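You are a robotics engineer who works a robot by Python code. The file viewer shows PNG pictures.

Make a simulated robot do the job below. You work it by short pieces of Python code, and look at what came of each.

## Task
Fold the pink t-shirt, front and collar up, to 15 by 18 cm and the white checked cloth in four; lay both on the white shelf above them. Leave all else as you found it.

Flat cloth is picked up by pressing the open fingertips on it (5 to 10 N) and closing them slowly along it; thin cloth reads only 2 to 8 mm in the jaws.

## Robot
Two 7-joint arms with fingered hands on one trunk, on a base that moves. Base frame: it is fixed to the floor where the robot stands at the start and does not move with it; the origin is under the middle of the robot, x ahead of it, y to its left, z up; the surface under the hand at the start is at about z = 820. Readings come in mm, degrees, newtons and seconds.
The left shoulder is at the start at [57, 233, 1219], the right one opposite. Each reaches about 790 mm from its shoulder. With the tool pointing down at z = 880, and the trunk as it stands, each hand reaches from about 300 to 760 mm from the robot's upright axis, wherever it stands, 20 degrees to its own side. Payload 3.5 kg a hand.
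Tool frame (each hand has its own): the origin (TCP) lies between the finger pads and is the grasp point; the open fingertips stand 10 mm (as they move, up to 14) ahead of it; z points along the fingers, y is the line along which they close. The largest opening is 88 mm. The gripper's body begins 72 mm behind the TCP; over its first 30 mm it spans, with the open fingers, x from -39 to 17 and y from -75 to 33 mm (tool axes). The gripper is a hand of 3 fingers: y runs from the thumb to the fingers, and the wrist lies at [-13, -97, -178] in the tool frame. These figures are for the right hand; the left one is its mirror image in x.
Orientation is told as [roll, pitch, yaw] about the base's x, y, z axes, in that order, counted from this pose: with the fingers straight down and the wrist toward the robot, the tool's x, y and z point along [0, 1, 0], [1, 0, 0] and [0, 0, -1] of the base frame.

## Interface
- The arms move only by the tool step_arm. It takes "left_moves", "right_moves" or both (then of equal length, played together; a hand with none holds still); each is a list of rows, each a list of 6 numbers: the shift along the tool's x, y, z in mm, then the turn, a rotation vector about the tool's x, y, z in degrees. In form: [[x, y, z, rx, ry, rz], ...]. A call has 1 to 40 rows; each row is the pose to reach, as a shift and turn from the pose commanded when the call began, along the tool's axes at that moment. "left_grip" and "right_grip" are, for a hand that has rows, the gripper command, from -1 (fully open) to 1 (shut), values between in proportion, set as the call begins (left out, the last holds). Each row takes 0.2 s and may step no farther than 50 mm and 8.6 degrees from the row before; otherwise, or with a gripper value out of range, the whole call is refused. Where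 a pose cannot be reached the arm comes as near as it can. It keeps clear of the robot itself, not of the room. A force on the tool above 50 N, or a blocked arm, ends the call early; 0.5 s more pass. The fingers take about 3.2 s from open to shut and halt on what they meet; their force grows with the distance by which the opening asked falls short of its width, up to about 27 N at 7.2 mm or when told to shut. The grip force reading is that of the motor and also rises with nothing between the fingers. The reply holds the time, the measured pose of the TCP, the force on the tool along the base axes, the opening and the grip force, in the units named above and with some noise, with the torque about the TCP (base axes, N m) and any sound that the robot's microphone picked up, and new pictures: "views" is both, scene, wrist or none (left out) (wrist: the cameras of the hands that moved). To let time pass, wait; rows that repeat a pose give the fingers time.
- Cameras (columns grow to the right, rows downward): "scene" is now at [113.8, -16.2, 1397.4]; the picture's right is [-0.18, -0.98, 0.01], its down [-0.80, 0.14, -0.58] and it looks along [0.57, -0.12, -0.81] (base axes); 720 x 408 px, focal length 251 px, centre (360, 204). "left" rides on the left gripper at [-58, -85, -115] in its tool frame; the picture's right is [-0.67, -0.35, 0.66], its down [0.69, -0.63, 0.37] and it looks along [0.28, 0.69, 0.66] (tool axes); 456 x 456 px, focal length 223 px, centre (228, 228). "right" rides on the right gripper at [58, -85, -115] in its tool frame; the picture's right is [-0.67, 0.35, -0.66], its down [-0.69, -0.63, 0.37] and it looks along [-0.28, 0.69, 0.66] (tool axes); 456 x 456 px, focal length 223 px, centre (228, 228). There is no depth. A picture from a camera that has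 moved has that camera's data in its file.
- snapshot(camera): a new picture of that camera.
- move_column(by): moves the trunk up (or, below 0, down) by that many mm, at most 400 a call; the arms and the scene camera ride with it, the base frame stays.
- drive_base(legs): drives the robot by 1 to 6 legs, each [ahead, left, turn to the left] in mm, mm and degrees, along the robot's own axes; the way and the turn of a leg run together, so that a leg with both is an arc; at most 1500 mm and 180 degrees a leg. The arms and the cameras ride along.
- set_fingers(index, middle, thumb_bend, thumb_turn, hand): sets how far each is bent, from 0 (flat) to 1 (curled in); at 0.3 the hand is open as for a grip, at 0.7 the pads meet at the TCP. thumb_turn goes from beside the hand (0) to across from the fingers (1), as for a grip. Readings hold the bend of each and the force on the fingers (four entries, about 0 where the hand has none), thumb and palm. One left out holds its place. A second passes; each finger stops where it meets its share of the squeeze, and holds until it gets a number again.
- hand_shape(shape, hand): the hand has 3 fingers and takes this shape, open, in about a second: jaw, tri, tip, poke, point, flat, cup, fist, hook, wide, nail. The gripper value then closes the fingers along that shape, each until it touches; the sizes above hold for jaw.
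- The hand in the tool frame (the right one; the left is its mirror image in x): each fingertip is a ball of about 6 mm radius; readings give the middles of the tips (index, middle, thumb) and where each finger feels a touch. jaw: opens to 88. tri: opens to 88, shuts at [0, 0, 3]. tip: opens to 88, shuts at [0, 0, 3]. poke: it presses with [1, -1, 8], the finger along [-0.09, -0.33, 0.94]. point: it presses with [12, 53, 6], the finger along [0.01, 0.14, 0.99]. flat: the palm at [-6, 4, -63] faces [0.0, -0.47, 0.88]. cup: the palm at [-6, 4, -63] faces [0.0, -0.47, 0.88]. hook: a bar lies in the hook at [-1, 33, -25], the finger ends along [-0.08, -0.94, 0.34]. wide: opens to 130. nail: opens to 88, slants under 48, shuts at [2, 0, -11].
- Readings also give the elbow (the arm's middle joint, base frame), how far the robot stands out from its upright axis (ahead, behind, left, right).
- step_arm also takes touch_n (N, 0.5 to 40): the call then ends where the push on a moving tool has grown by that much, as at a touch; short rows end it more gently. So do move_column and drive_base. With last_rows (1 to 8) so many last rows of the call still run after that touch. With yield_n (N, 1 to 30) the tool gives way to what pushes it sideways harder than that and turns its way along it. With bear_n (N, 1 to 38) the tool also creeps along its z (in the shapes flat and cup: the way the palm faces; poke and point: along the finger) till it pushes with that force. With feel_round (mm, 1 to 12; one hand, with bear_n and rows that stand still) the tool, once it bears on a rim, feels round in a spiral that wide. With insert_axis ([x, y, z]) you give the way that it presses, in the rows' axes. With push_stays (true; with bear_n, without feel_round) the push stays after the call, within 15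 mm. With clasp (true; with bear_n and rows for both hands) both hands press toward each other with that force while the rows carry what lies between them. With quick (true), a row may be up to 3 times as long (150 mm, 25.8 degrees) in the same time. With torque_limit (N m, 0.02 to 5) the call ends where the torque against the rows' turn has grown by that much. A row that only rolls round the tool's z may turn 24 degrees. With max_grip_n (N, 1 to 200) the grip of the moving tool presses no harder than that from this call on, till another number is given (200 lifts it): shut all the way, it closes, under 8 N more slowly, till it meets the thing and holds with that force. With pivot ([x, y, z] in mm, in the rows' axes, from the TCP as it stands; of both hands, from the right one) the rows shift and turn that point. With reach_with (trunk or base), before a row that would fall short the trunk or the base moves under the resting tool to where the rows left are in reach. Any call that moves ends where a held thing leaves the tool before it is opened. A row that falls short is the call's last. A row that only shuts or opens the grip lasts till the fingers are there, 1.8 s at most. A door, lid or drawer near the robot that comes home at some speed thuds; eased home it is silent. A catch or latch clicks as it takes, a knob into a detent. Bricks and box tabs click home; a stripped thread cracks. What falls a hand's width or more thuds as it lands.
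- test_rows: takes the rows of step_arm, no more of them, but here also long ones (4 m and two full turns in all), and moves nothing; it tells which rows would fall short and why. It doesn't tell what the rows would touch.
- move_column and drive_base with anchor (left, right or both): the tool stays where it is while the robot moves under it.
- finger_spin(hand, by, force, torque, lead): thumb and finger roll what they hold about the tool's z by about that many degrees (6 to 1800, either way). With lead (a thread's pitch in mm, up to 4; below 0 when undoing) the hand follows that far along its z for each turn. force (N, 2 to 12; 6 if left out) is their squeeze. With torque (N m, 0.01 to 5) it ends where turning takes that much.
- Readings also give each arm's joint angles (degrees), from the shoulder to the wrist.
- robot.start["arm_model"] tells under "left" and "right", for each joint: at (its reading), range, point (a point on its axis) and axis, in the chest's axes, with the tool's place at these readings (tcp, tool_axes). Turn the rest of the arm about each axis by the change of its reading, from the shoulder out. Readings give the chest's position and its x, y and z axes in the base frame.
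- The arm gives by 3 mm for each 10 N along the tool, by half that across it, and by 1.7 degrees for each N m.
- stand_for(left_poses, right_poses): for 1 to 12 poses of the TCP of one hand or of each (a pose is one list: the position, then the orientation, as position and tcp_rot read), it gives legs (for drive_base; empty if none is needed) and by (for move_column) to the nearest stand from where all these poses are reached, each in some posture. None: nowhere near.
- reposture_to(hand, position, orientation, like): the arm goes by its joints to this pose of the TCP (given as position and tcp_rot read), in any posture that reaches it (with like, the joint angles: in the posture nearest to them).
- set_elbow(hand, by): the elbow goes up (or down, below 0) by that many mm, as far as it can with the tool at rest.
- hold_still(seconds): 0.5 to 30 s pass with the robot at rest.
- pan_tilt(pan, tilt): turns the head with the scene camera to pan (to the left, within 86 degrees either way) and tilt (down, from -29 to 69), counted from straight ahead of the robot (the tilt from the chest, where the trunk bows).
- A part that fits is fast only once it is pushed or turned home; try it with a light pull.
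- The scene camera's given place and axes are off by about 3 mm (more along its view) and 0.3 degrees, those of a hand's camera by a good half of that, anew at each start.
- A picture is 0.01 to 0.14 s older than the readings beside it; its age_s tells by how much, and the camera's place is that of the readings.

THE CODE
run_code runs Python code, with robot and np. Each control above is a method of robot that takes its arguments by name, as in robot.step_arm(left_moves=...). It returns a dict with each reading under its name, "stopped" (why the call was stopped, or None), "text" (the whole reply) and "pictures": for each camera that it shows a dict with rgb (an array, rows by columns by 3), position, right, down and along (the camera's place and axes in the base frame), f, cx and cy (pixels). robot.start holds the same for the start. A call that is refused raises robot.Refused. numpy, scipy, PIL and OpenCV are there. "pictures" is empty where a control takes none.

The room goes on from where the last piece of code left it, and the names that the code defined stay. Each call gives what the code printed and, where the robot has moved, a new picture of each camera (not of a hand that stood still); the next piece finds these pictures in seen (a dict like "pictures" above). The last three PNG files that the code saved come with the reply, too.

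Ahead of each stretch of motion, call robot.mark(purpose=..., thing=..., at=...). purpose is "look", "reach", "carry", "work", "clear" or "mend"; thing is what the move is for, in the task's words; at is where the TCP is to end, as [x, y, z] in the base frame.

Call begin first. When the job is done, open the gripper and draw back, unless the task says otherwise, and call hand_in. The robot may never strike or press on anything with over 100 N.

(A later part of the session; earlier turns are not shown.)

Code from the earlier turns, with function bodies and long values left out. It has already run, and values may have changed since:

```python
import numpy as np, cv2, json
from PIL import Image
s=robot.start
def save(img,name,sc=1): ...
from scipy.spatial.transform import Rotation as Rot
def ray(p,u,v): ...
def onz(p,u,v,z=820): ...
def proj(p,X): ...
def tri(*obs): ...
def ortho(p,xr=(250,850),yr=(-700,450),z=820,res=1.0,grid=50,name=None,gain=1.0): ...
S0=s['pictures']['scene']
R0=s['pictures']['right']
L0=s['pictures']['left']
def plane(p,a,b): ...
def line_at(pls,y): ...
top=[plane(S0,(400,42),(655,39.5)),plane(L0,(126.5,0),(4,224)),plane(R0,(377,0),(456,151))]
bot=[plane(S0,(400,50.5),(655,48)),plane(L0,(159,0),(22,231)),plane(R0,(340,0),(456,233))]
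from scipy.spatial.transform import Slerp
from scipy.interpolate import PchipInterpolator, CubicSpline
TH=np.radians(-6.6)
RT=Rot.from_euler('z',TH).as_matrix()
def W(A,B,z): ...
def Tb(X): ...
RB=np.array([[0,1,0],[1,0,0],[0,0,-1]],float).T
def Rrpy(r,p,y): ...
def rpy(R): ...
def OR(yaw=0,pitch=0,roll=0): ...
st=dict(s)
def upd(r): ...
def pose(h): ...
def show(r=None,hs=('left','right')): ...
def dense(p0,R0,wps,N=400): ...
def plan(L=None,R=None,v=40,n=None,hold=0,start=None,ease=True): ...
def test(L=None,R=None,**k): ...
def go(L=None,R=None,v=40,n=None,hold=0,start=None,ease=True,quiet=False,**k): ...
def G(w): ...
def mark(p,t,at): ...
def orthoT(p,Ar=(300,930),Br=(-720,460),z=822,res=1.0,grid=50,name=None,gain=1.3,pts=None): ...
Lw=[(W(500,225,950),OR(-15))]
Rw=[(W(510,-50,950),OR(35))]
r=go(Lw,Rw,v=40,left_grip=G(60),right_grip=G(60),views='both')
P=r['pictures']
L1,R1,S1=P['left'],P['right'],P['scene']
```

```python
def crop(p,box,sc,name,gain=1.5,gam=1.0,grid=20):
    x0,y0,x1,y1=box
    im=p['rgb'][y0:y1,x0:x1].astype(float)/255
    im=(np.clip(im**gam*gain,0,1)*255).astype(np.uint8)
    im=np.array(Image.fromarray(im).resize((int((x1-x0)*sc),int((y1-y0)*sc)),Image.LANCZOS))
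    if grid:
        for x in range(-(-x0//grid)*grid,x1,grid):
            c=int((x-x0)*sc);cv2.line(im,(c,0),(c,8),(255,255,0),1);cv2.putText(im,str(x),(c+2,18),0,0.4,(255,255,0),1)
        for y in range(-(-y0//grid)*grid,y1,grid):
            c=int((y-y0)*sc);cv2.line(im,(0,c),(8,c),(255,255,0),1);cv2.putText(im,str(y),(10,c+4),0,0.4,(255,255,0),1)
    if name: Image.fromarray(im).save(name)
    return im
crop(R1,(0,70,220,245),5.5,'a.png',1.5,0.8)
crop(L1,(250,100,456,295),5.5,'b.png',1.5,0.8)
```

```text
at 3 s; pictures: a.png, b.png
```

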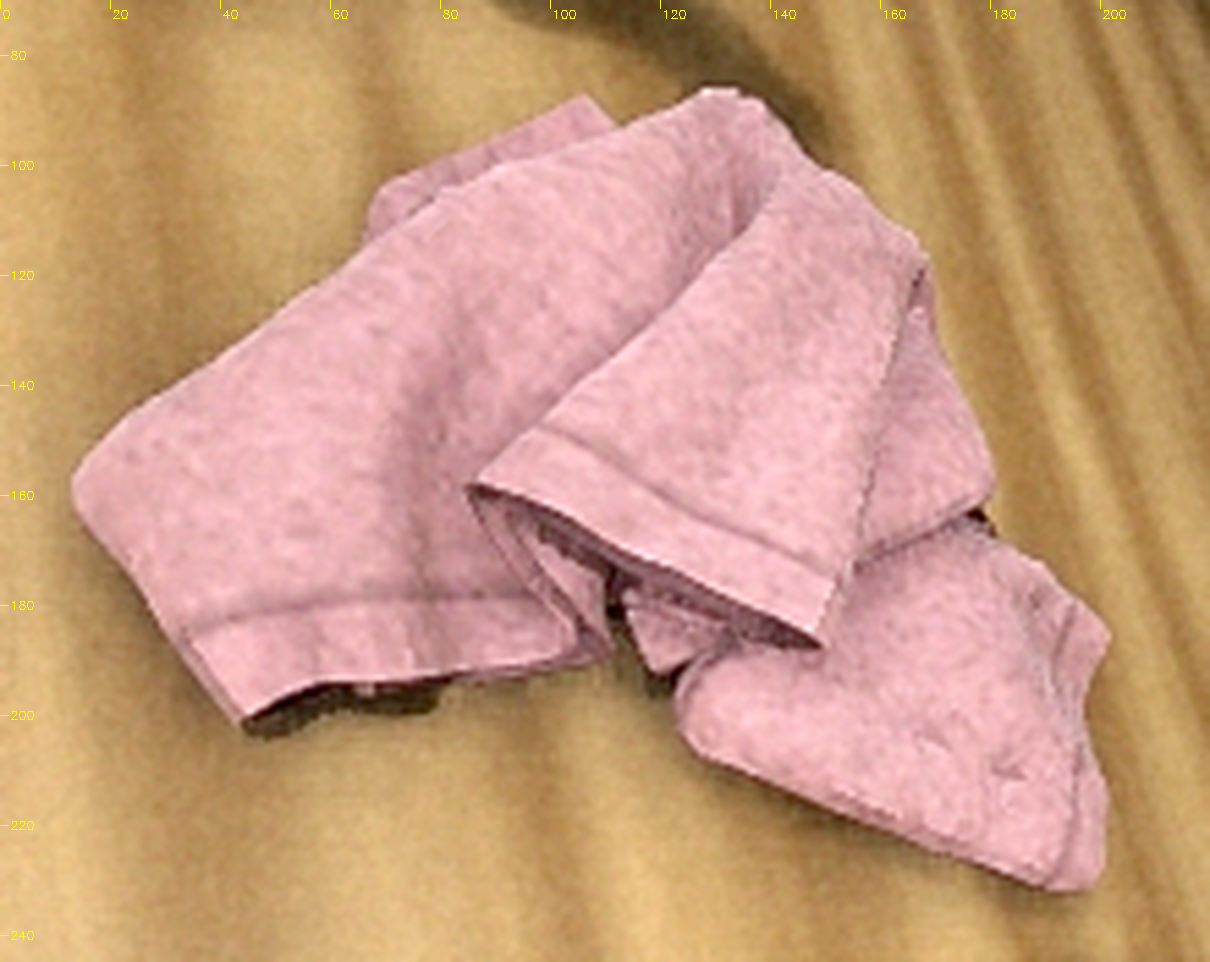

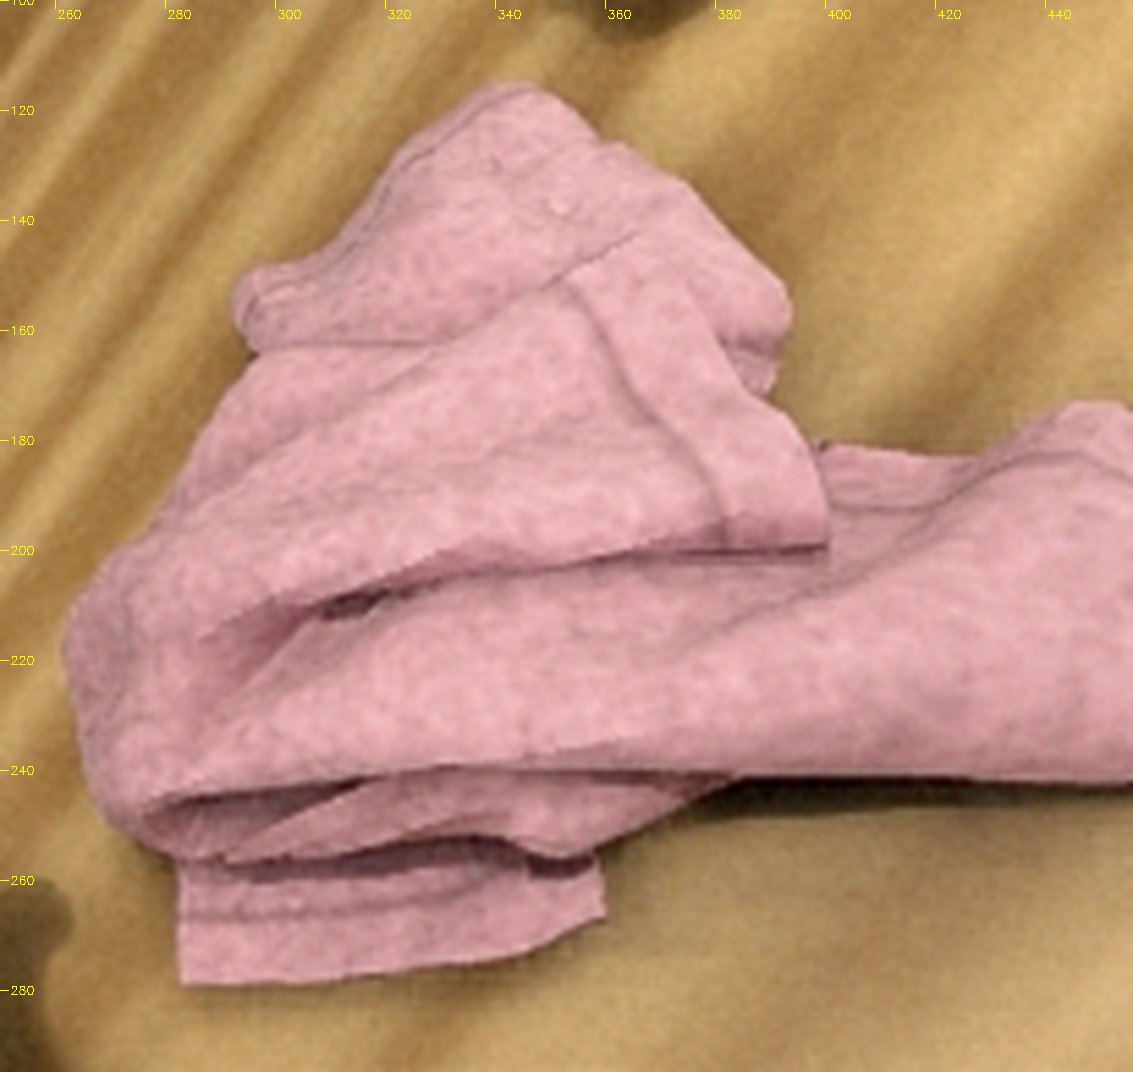

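```python
def T3(*o):
    X,e=tri(*o);return np.round(Tb(X),1),e
print('C1',T3((R1,149,187),(L1,366,142)))
print('C1 stitch',T3((R1,151,174),(L1,352,151)))
print('fold1',T3((R1,85,158),(L1,400.5,199)))
print('fold2',T3((R1,109,189),(L1,399,181)))
print('near',T3((R1,44,201),(L0,306,351)))
print('near back',T3((R1,13,157),(L0,287,373)))
print('F4 corner',T3((R1,106,87),(L1,283,279)))
print('F2 tip',T3((R1,201.5,185),(L1,293,153)))
print('F2 corner',T3((R1,197,231),(L1,343,115)))
print('top',T3((R1,130,86),(L1,278,246)))
AM=s['arm_model']
def fk(h,q,chest=None):
    m=AM[h];Tm=np.eye(4);pts=[]
    for i in range(7):
        p=np.array(m['point'][i]);a=np.array(m['axis'][i]);a=a/np.linalg.norm(a)
        pts.append(Tm[:3,:3]@p+Tm[:3,3])
        Rr=Rot.from_rotvec(a*np.radians(q[i]-m['at'][i])).as_matrix()
        M=np.eye(4);M[:3,:3]=Rr;M[:3,3]=p-Rr@p;Tm=Tm@M
    pts.append(Tm[:3,:3]@np.array(m['tcp'])+Tm[:3,3])
    Rt=Tm[:3,:3]@np.array(m['tool_axes']).T
    cp,Ca=chest or (np.array(st['chest position']),np.array(st['chest axes']).T)
    return np.array(pts)@Ca.T+cp,Ca@Rt
for h in('left','right'):
    p,R=fk(h,st[h+'_joint angles']);print(h,Tb(p),rpy(RT.T@R))
print(st['chest position'],st['chest axes'],st['stands out'])
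```

```text
C1 (array([535.4,  63.7, 859.7]), [0.7, 0.7])
C1 stitch (array([540.1,  78. , 863.9]), [1.0, 1.0])
fold1 (array([482.9, 103.6, 846. ]), [1.4, 1.4])
fold2 (array([503.4,  78.5, 826.4]), [3.4, 3.4])
near (array([444. ,  60.4, 838.7]), [0.8, 0.8])
near back (array([428.7,  94.1, 852. ]), [0.8, 0.8])
F4 corner (array([537.8, 229.2, 831.2]), [0.9, 0.9])
F2 tip (array([638.1,  81.2, 836. ]), [1.2, 1.2])
F2 corner (array([606.5,  12.2, 828.9]), [0.1, 0.1])
top (array([547. , 199.9, 866.8]), [2.8, 2.8])
left [[  16.9  178.2 1195.2]
 [  30.1  243.2 1207.7]
 [  81.2  317.6 1207.8]
 [ 223.5  475.7 1200.9]
 [ 297.5  419.7 1176.6]
 [ 405.3  264.9 1130.1]
 [ 437.5  256.3 1086.3]
 [ 496.2  227.3  952.7]] [ -0.1  -0.2 -14.9]
right [[  56.8 -165.5 1195.8]
 [  81.2 -227.9 1202.7]
 [ 148.  -278.8 1169.6]
 [ 321.9 -375.  1093.5]
 [ 376.  -296.1 1099.3]
 [ 434.8 -113.8 1132. ]
 [ 462.   -94.8 1088. ]
 [ 507.1  -47.9  954.1]] [-0.1 -0.  35. ]
[0.1, 0.2, 1197.9] [[0.9959, 0.0, -0.0909], [-0.0001, 1.0, -0.0001], [0.0909, 0.0001, 0.9959]] [580.0, 230.0, 510.0, 480.0]
at 3 s; pictures: none, as the robot has not moved
```

```python
d=np.array([np.cos(np.radians(55)),np.sin(np.radians(55)),0])
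g1=np.array([534,88,862.])
pre=g1-35*d+[0,0,3]
Rw=[(W(*(g1-65*d+[0,0,35])),OR(48,-28)),(W(*pre),OR(55,-45))]
test(None,Rw)
mark('reach','pink t-shirt hem corner',W(*g1))
r=go(None,Rw,v=35,right_grip=G(42),views='both')
P=r['pictures'];R2,S2=P['right'],P['scene']
L2=robot.snapshot(camera='left')['pictures']['left']
print(st['right_fingertips'])
def dots(p,pts,box,sc,name,gain=1.5,gam=0.8):
    im=crop(p,box,sc,None,gain,gam)
    for X in pts:
        u,v=proj(p,W(*X));cv2.circle(im,(int((u-box[0])*sc),int((v-box[1])*sc)),4,(0,255,0),1)
    Image.fromarray(im).save(name)
dots(R2,[g1,(535.4,63.7,859.7),(482.9,103.6,846)],(60,100,340,380),3.5,'a.png')
dots(L2,[g1,(535.4,63.7,859.7),(482.9,103.6,846)],(250,60,456,295),4,'b.png')
```

```text
every row is in reach
right fingertips at the last pose, as now bent (base frame): [[531.0, 24.0, 887.0], [542.0, 14.0, 888.0], [501.0, -19.0, 837.0]]
t 5.7 stopped: None
right T [513.3  59.3 864.4] rpy [ -0.2 -44.8  55.4] F [0.3, 0.3, -1.2] w 41.2 gf 0.1 ff [0.0, 0.1, 0.0, 0.0, 0.0, 0.1] elb [ 242.3 -336.4  969. ] q [ 32.  32. -50.  92.  10.  -5.  33.]
[[5.2, 25.9, 3.6], [-9.2, 26.8, 2.7], [-0.2, -26.9, 1.2]]
at 6 s; pictures: scene, right, a.png, b.png
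```

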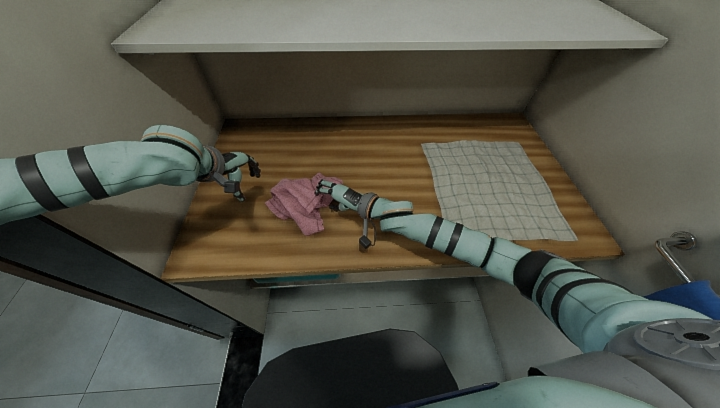

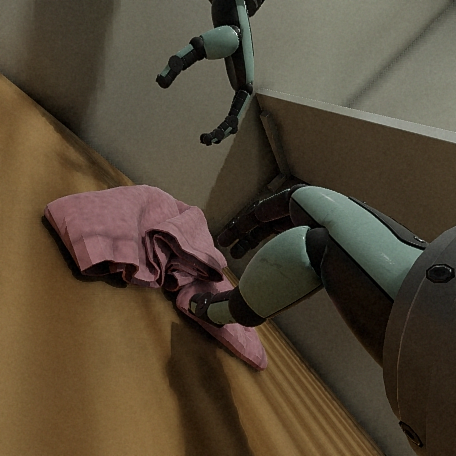

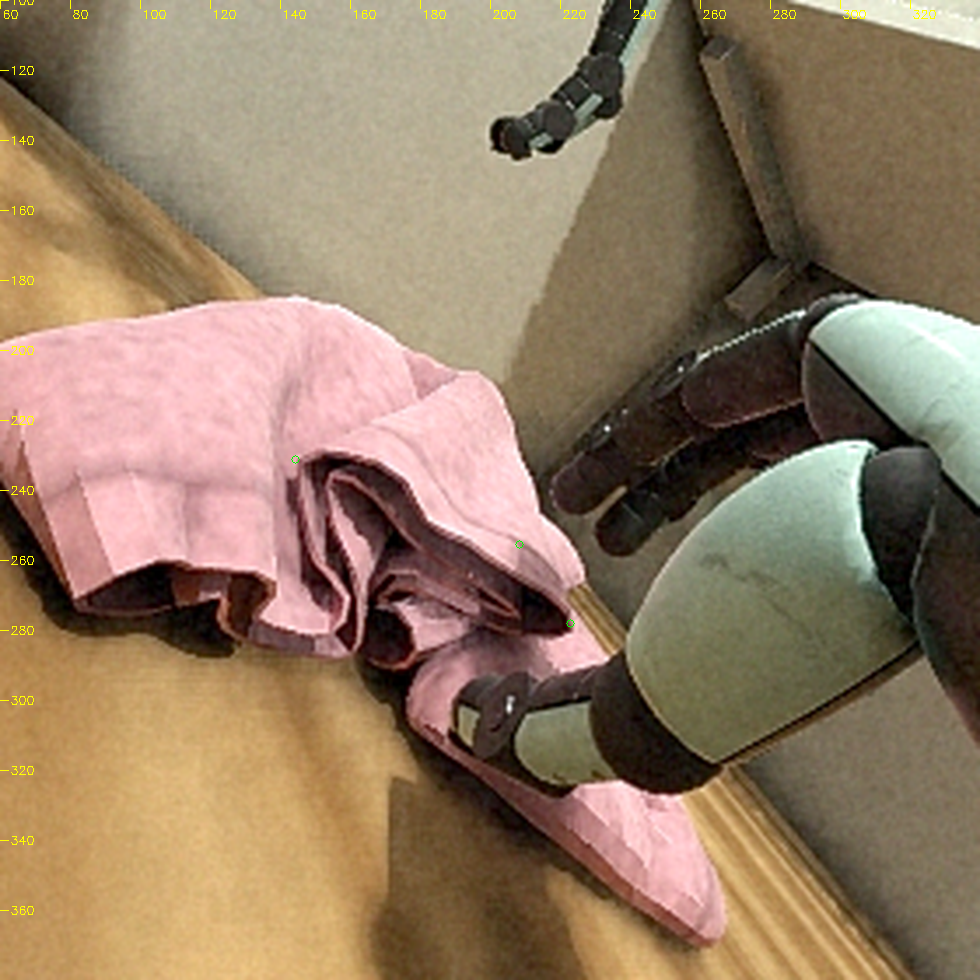

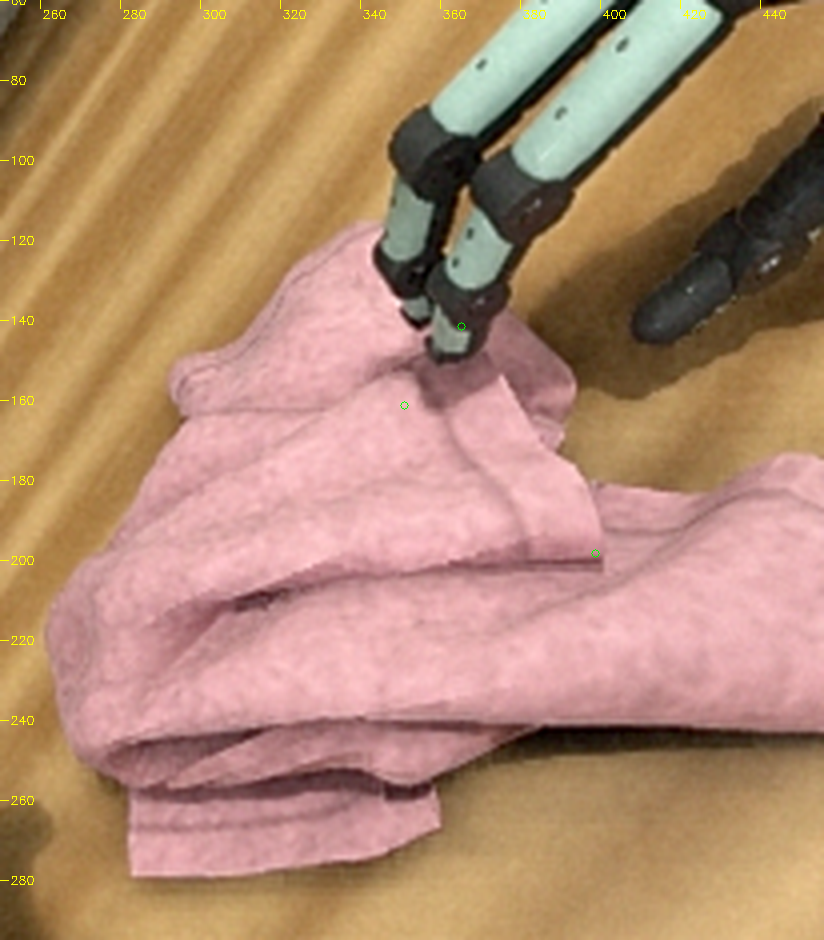

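```python
def onplane(p,u,v,P0,n):
    o,dv=ray(p,u,v);o=Tb(o);dv=Tb(dv);n=np.array(n,float)
    return o+dv*((np.array(P0)-o)@n)/(dv@n)
nh=[0.6,0.79,0]
for uv in [(222,278),(200,263),(183,252),(205,280),(198,277),(185,265),(177,296),(190,285),(205,284)]:
    print(uv,onplane(R2,*uv,(535,64,860),nh))
print(T3((R2,82,274),(R1,44,201)),T3((R2,222,278),(R1,149,187)),T3((R2,146,232),(R1,85,158)),T3((R2,177,300),(R1,124,202)))
crop(R2,(30,170,270,330),5.5,'a.png',1.6,0.75)
```

```text
(222, 278) [534.9  64.1 859.3]
(200, 263) [518.3  76.7 856.2]
(183, 252) [506.4  85.7 853.7]
(205, 280) [528.1  69.3 849.4]
(198, 277) [523.6  72.6 847.5]
(185, 265) [512.8  80.9 847.6]
(177, 296) [522.9  73.2 826.5]
(190, 285) [523.7  72.6 839.1]
(205, 284) [529.9  67.9 847.1]
(array([447.4,  67.1, 824.3]), [0.3, 0.3]) (array([536.5,  64.7, 859. ]), [0.3, 0.3]) (array([484.4, 103.9, 846.2]), [0.0, 0.0]) (array([517.8,  64.1, 827.4]), [2.5, 2.5])
at 6 s; pictures: a.png
```

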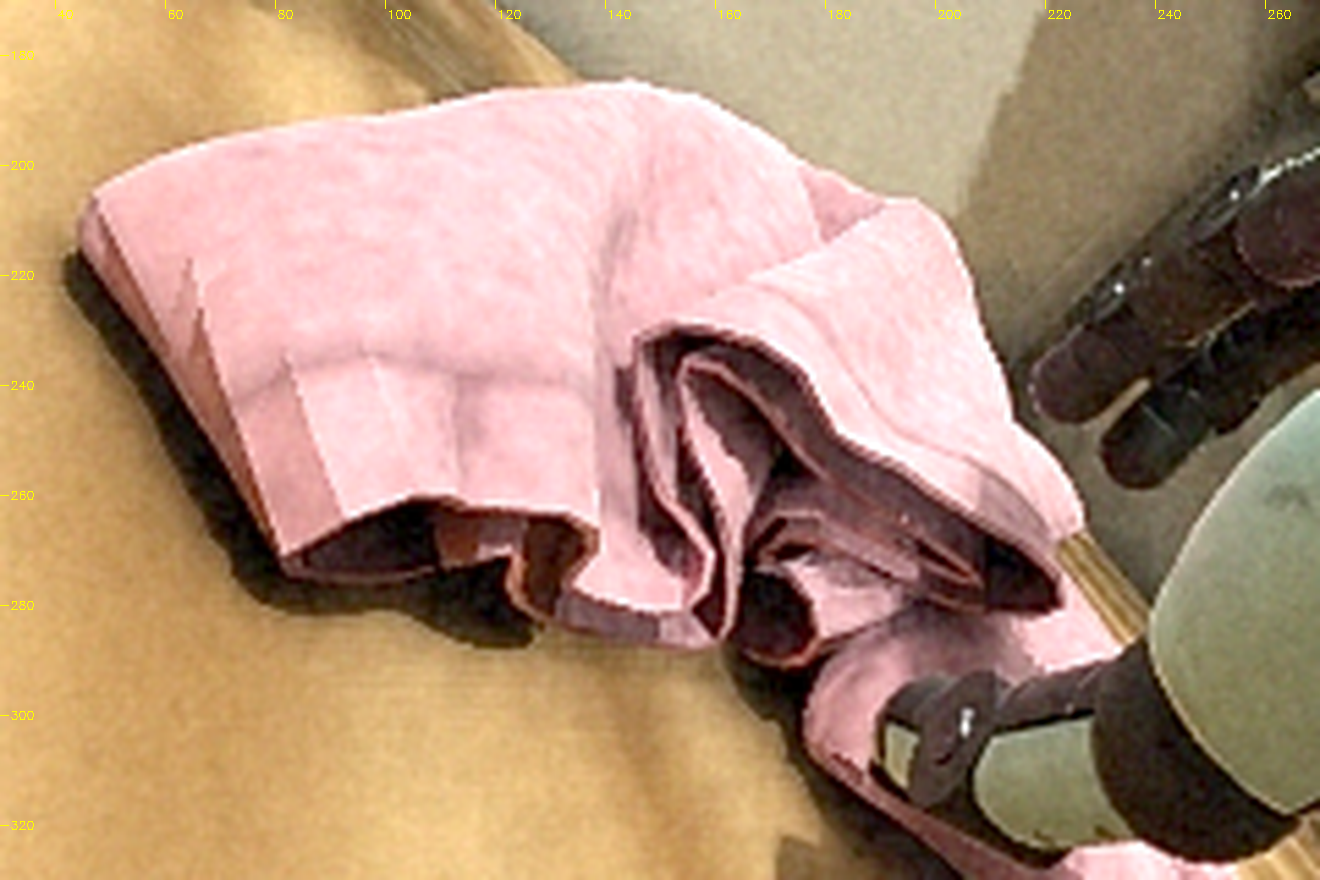

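```python
print(T3((R1,170,204),(L1,352,137)),T3((R1,182,210),(L1,339,129)))
def stereo(pa,pb,A,B,zs=np.arange(818,880,1.),w=7):
    g=np.mgrid[-w:w+1,-w:w+1].reshape(2,-1).T*1.0;best=[]
    for z in zs:
        X=np.c_[g+[A,B],np.full(len(g),z)]@RT.T;v=[]
        for p in(pa,pb):
            uv=proj(p,X).astype(np.float32)-0.5
            a=cv2.remap(p['rgb'].astype(np.float32).mean(2),uv[:,:1].copy(),uv[:,1:].copy(),cv2.INTER_LINEAR).ravel();a-=a.mean();v.append(a/(np.linalg.norm(a)+1e-6))
        best.append(v[0]@v[1])
    i=int(np.argmax(best));return zs[i],round(float(best[i]),2)
for ab in[(540,50),(550,55),(560,50),(530,52),(540,95),(530,90),(560,110)]: print(ab,stereo(R1,L1,*ab))
p,R=pose('right');print(Tb(np.array(st['right_fingertips'])@R.T+p))
```

```text
(array([566.3,  49.2, 842.5]), [1.5, 1.5]) (array([586.3,  41.2, 841. ]), [1.6, 1.6])
(540, 50) (np.float64(841.0), 0.74)
(550, 55) (np.float64(854.0), 0.45)
(560, 50) (np.float64(861.0), 0.58)
(530, 52) (np.float64(831.0), 0.92)
(540, 95) (np.float64(866.0), 0.6)
(530, 90) (np.float64(863.0), 0.67)
(560, 110) (np.float64(859.0), 0.8)
[[520.9  79.5 880.1]
 [532.7  71.3 881.4]
 [503.1  44.2 844.6]]
at 6 s; pictures: none, as the robot has not moved
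```

```python
g1=np.array([537,90,863.])
r=go(None,[(W(*g1),OR(55,-45))],n=4,views='none')
r=upd(robot.step_arm(right_moves=[[0,0,0,0,0,0]],right_grip=1,views='both'));show(r,['right'])
R3=r['pictures']['right'];L3=robot.snapshot(camera='left')['pictures']['left']
crop(R3,(100,150,320,370),4,'a.png',1.6,0.75);crop(L3,(250,60,456,295),4,'b.png',1.5,0.8)
print(r['text'])
```

```text
t 6.7 stopped: None
right T [537.7  90.  863. ] rpy [  0.2 -45.1  54.6] F [-1.4, -0.3, -2.4] w 41.2 gf 0.0 ff [0.1, 0.1, 0.0, 0.1, 0.0, 0.0] elb [ 261.4 -302.   970. ] q [ 37.  26. -50.  83.  10.  -4.  33.]
t 9.1 stopped: None
right T [537.5  89.8 863.2] rpy [  0.2 -45.1  54.6] F [-1.4, -0.3, -2.4] w 0.0 gf 26.7 ff [0.1, 0.0, 0.0, 0.0, 0.0, 0.0] elb [ 260.4 -302.1  969. ] q [ 37.  26. -50.  83.  10.  -4.  33.]
time_s: 9.1
left_position: [521.7, 166.9, 951.0]
left_tcp_rot: [0.0, -0.1, -21.6]
left_contact_force: [0.5, -0.9, -0.8]
left_mean force: [0.5, -0.88, -0.77]
left_wrist_torque: [0.2, 0.02, -0.03]
left_width: 62.1
left_grasp_force: 0.1
left_shape: jaw
left_bend: [0.43, 0.43, 0.41, 0.99]
left_finger forces: [0.1, 0.0, 0.1, 0.0, 0.0, 0.0]
left_fingertips: [[-5.2, 35.3, 4.2], [9.4, 36.0, 3.0], [0.7, -36.3, 3.6]]
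left_joint angles: [76.0, 64.7, -79.1, 110.0, 70.2, -58.7, 70.2]
left_elbow: [276.0, 444.0, 1202.0]
right_position: [544.3, 27.4, 863.2]
right_tcp_rot: [0.2, -45.1, 48.0]
right_contact_force: [-1.4, -0.3, -2.4]
right_mean force: [-1.41, -0.36, -2.47]
right_wrist_torque: [0.34, -0.35, -0.54]
right_width: 0.0
right_grasp_force: 26.7
right_shape: jaw
right_bend: [0.7, 0.72, 0.69, 1.0]
right_finger forces: [0.1, 0.0, 0.0, 0.0, 0.0, 0.0]
right_fingertips: [[6.2, 2.4, 3.1], [-8.4, 0.0, 2.9], [-1.1, -8.3, 3.7]]
right_joint angles: [36.8, 26.0, -50.2, 83.2, 10.1, -3.6, 32.7]
right_elbow: [224.0, -330.0, 969.0]
right joints allow a turn about the tool's z of: [40.0, -210.0]
trunk travel left (down, up): [-274.0, 180.0]
robot x, y, heading: [0.1, -0.5, -0.0]
stands out: [580.0, 230.0, 510.0, 410.0]
chest position: [0.1, 0.6, 1197.9]
chest axes: [[0.9959, 0.0, -0.0908], [0.0, 1.0, -0.0005], [0.0908, 0.0005, 0.9959]]
head pan, tilt: [-10.3, 49.2]
at 9 s; pictures: scene, right, a.png, b.png
```

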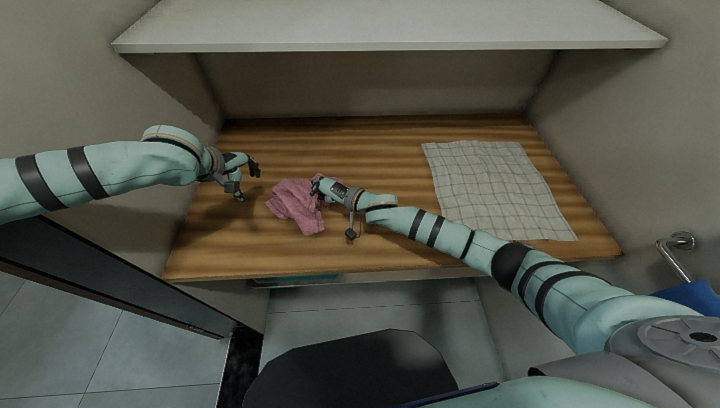

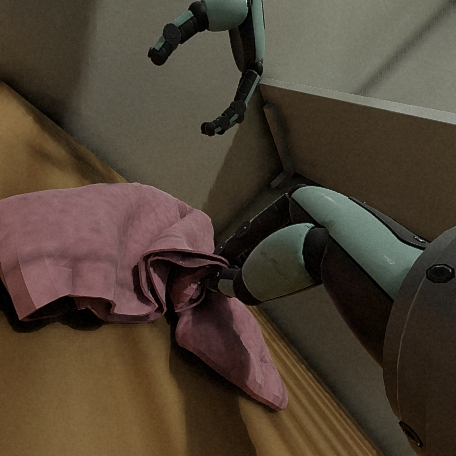

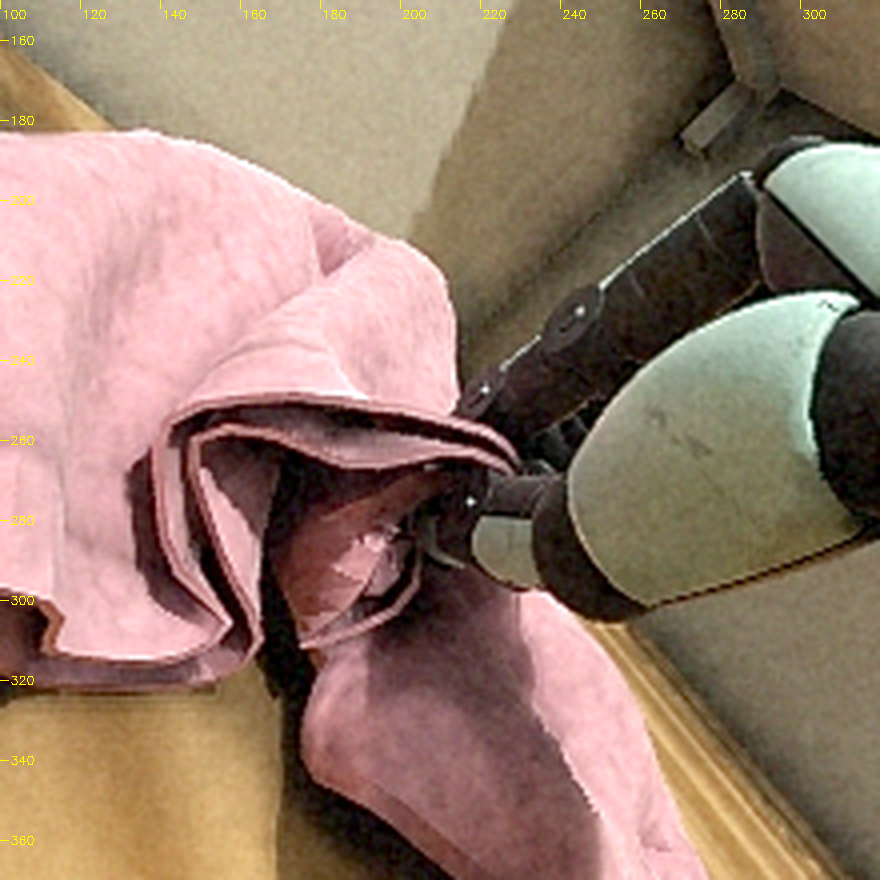

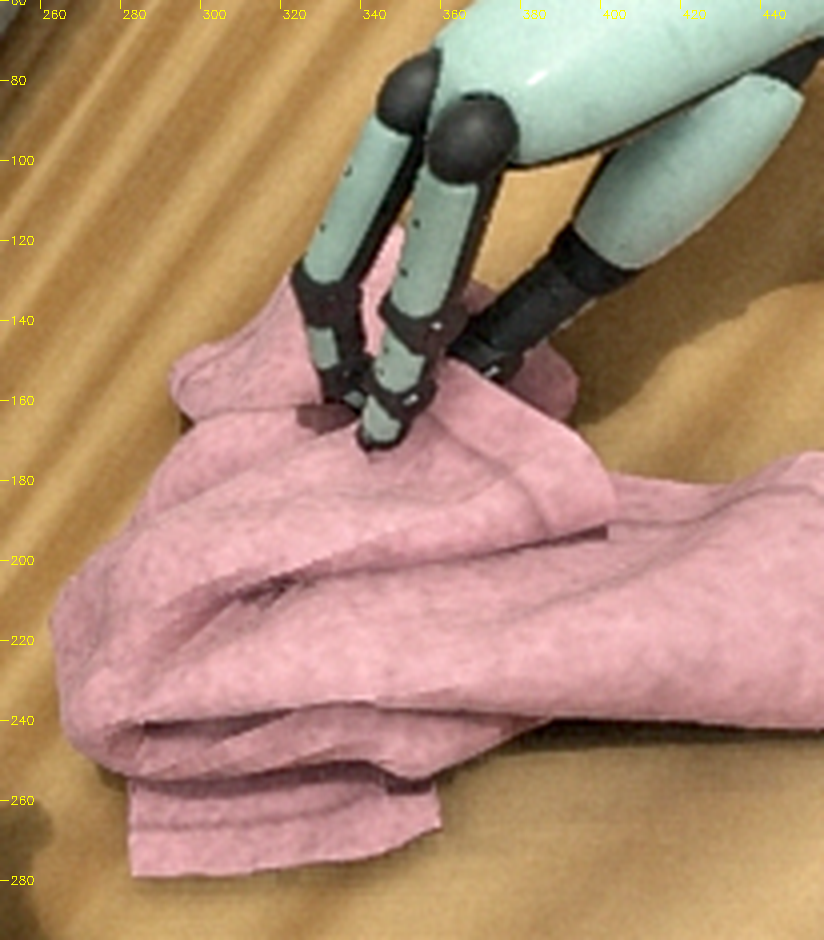

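```python
Rw=[(W(533,75,900),OR(52,-45)),(W(510,20,950),OR(38,-42))]
mark('work','pink t-shirt: spread it',Rw[-1][0])
r=go(None,Rw,v=25,views='both')
def snap(c): return robot.snapshot(camera=c)['pictures'][c]
R3=r['pictures']['right'];L3=snap('left');S3=r['pictures']['scene']
crop(R3,(0,100,320,420),3,'a.png',1.6,0.75);crop(L3,(200,0,456,295),3.5,'b.png',1.5,0.8);crop(S3,(230,120,420,260),6,'c.png')
```

```text
t 10.8 stopped: None
right T [509.7  20.2 950.4] rpy [ -0. -42.  38.] F [-0.2, -0.8, -1.2] w 0.0 gf 27.2 ff [0.1, 0.0, 0.0, 0.1, 0.0, 0.0] elb [ 202.5 -331.9  942. ] q [ 23.  27. -34. 115.  13. -43.  43.]
at 11 s; pictures: scene, right, a.png, b.png, c.png
```

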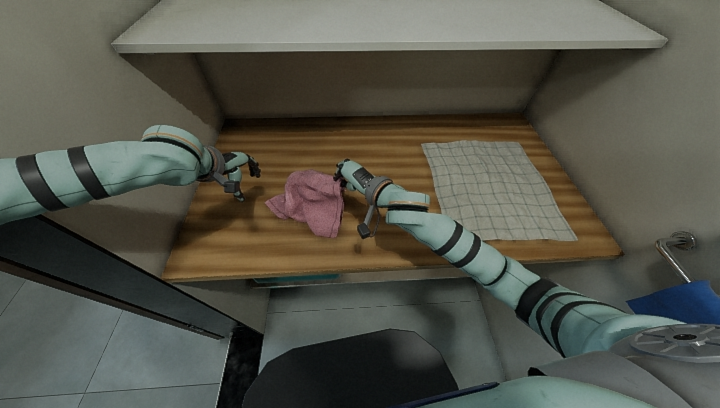

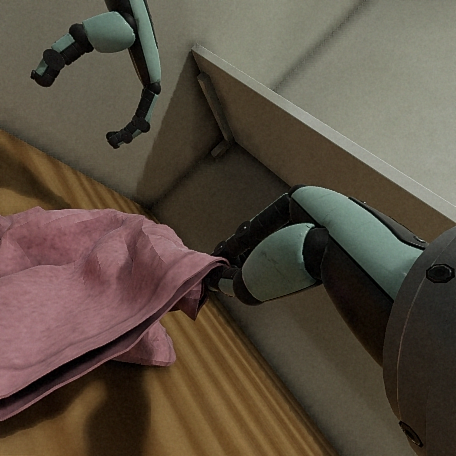

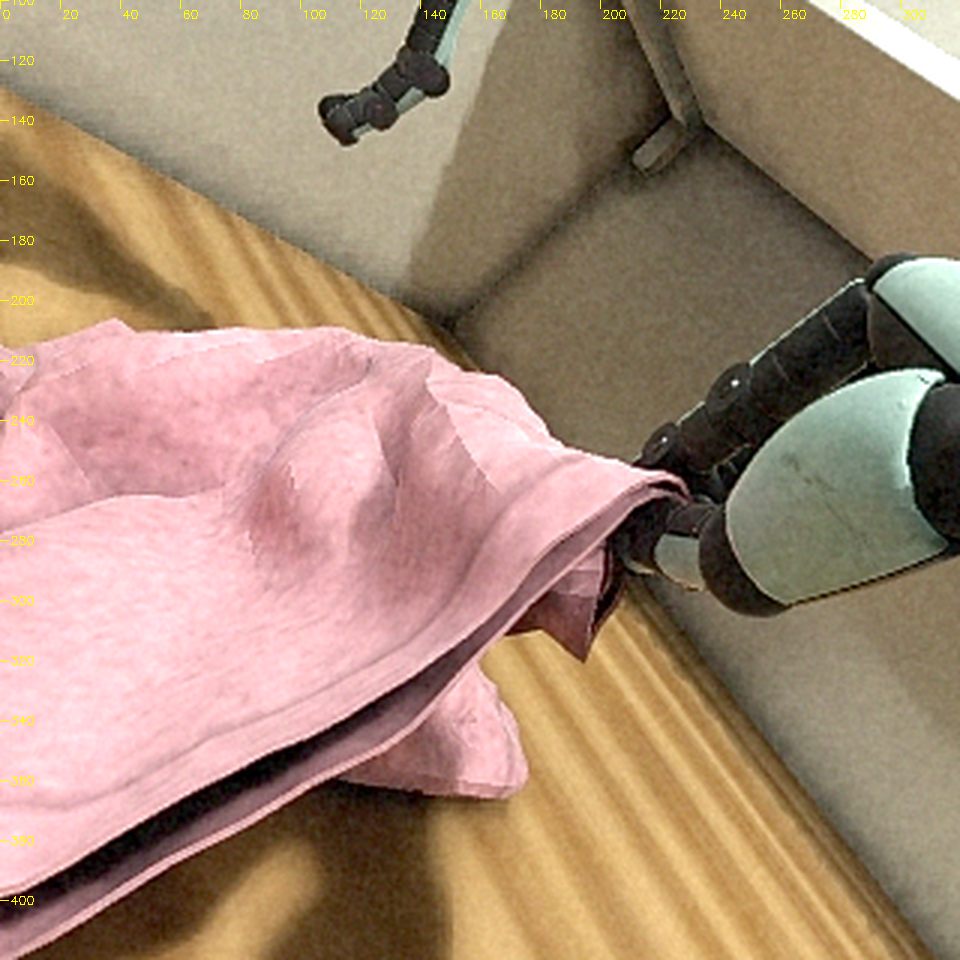

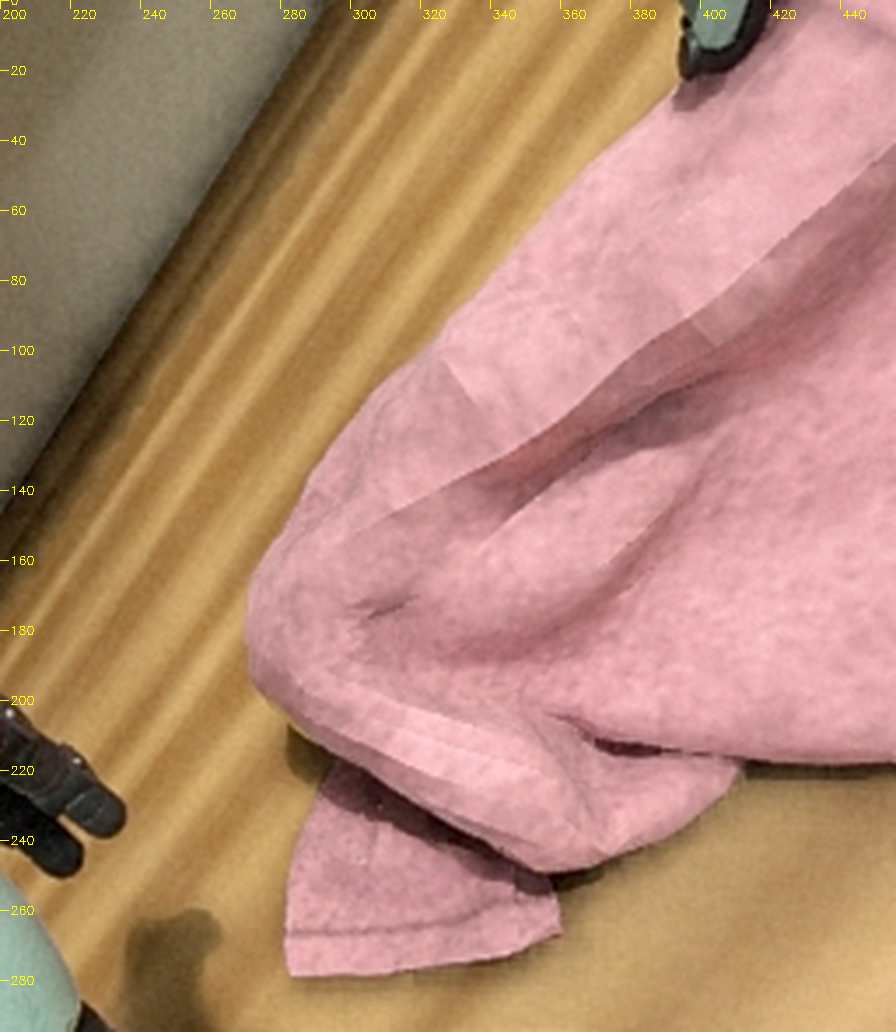

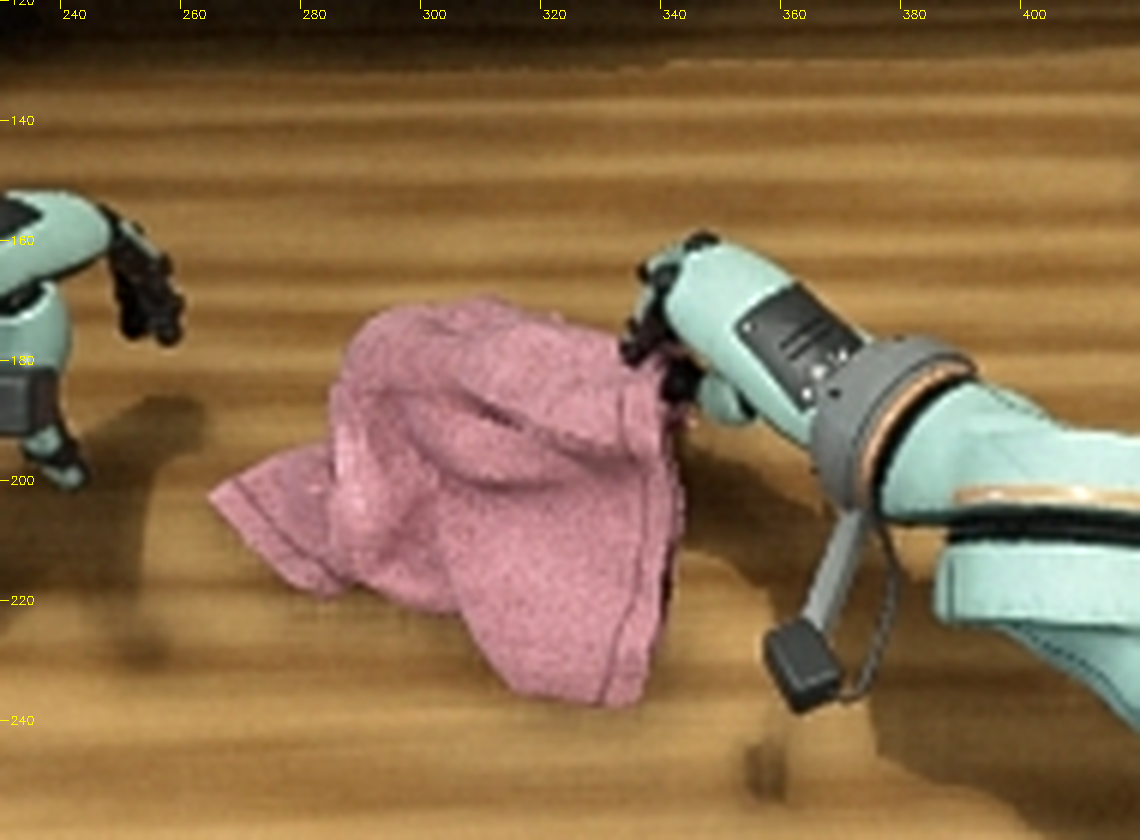

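```python
Rw=[(W(520,-50,915),OR(33,-45)),(W(525,-105,862),OR(28,-48))]
test(None,Rw)
mark('work','pink t-shirt: spread it',Rw[-1][0])
r=go(None,Rw,v=25,views='both')
R3=r['pictures']['right'];L3=snap('left');S3=r['pictures']['scene']
crop(R3,(0,100,320,420),3,'a.png',1.6,0.75);crop(S3,(260,140,450,270),6,'c.png')
```

```text
every row is in reach
right fingertips at the last pose, as now bent (base frame): [[511.0, -159.0, 861.0], [515.0, -172.0, 860.0], [507.0, -167.0, 853.0]]
t 13.3 stopped: None
right T [ 525.4 -105.8  861.5] rpy [ -0.3 -47.8  28.3] F [-0.5, -0.2, -1.3] w 0.0 gf 27.0 ff [0.0, 0.0, 0.0, 0.0, 0.1, 0.0] elb [ 108.9 -357.9  923. ] q [  5.  27. -21. 104.  -6. -11.  36.]
at 13 s; pictures: scene, right, a.png, c.png
```

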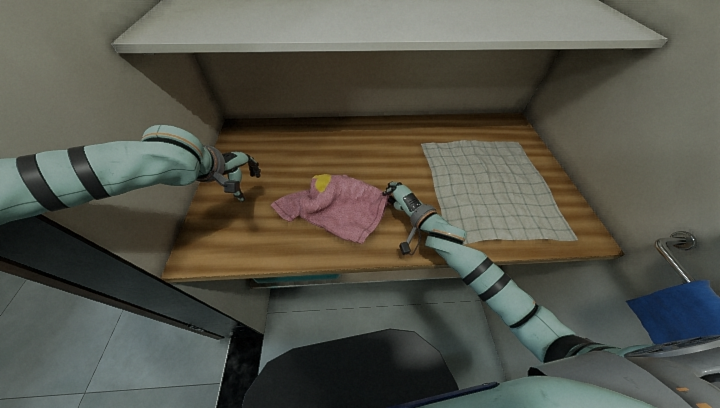

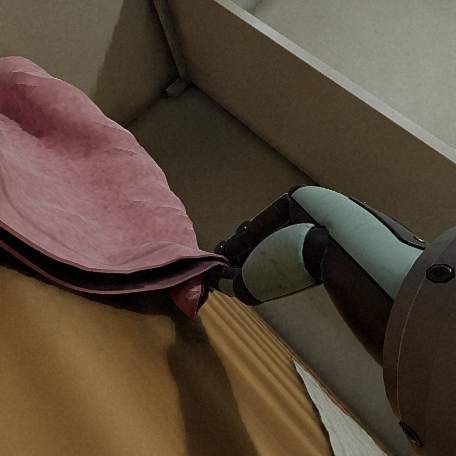

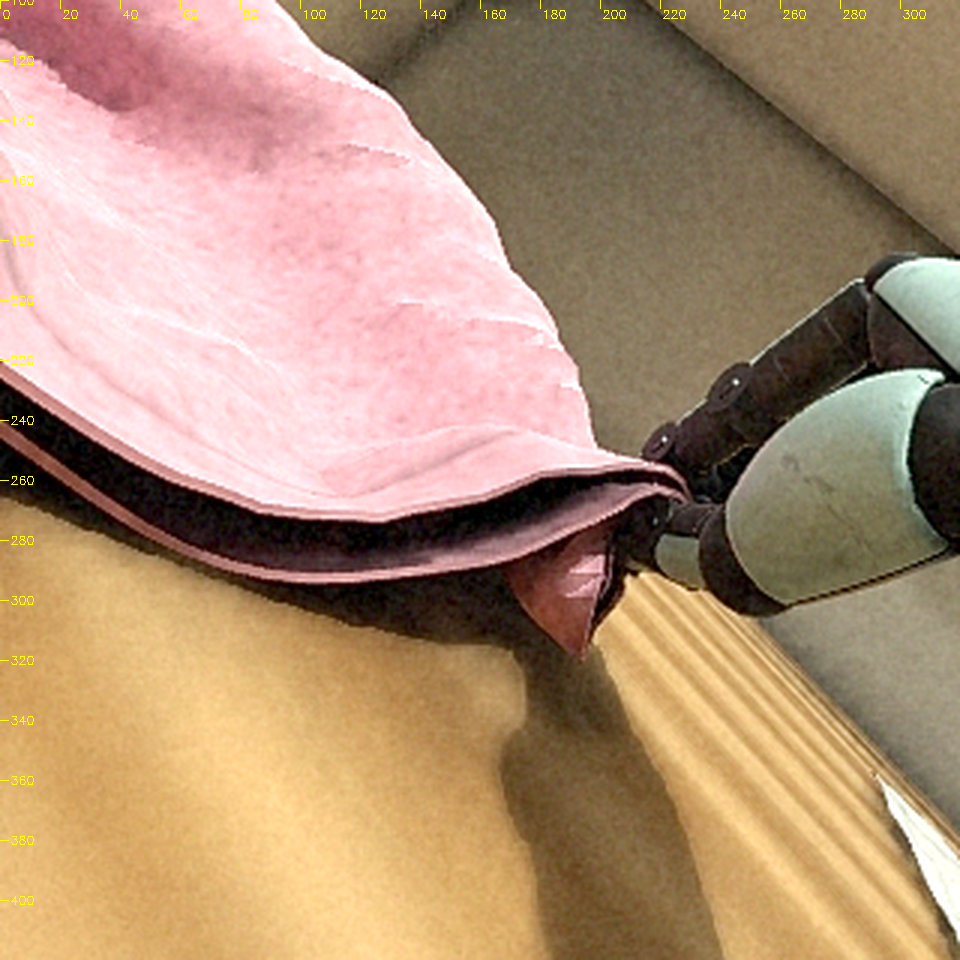

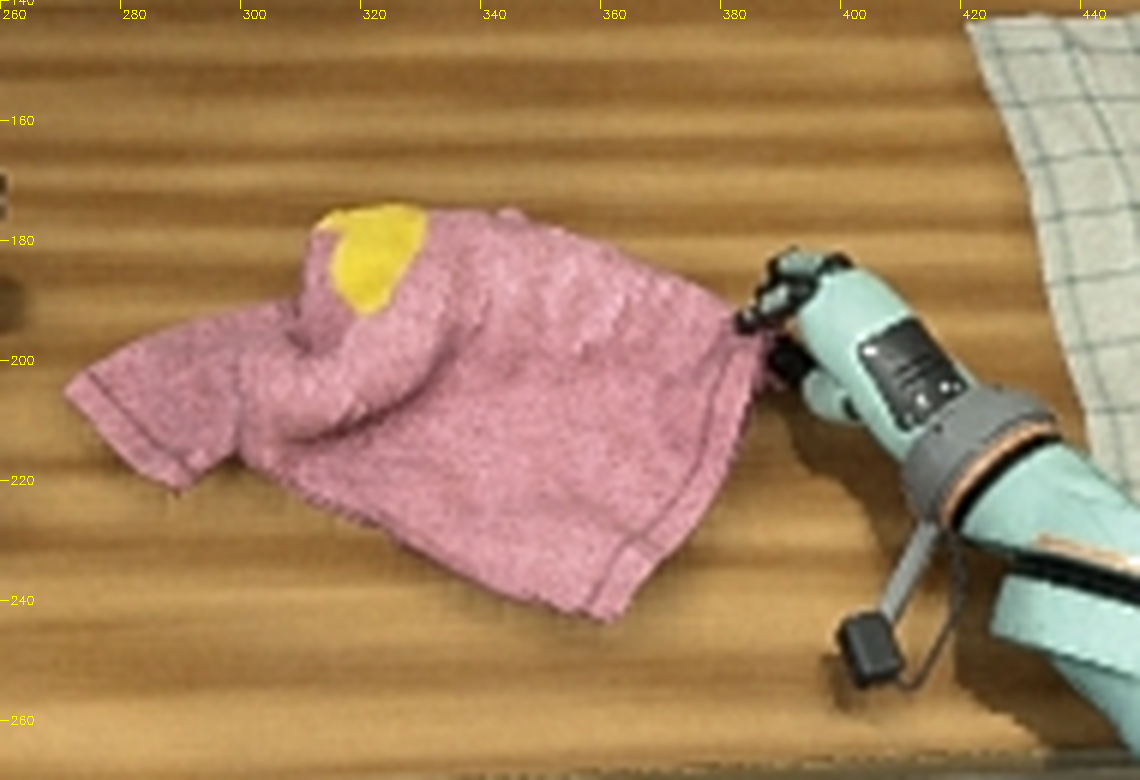

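```python
orthoT(S3,(340,700),(-180,280),z=830,res=0.4,name='a.png',gain=1.5)
crop(L3,(200,0,456,330),3,'b.png',1.5,0.8)
crop(R3,(150,230,250,330),9,'c.png',1.8,0.7)
```

```text
at 13 s; pictures: a.png, b.png, c.png
```

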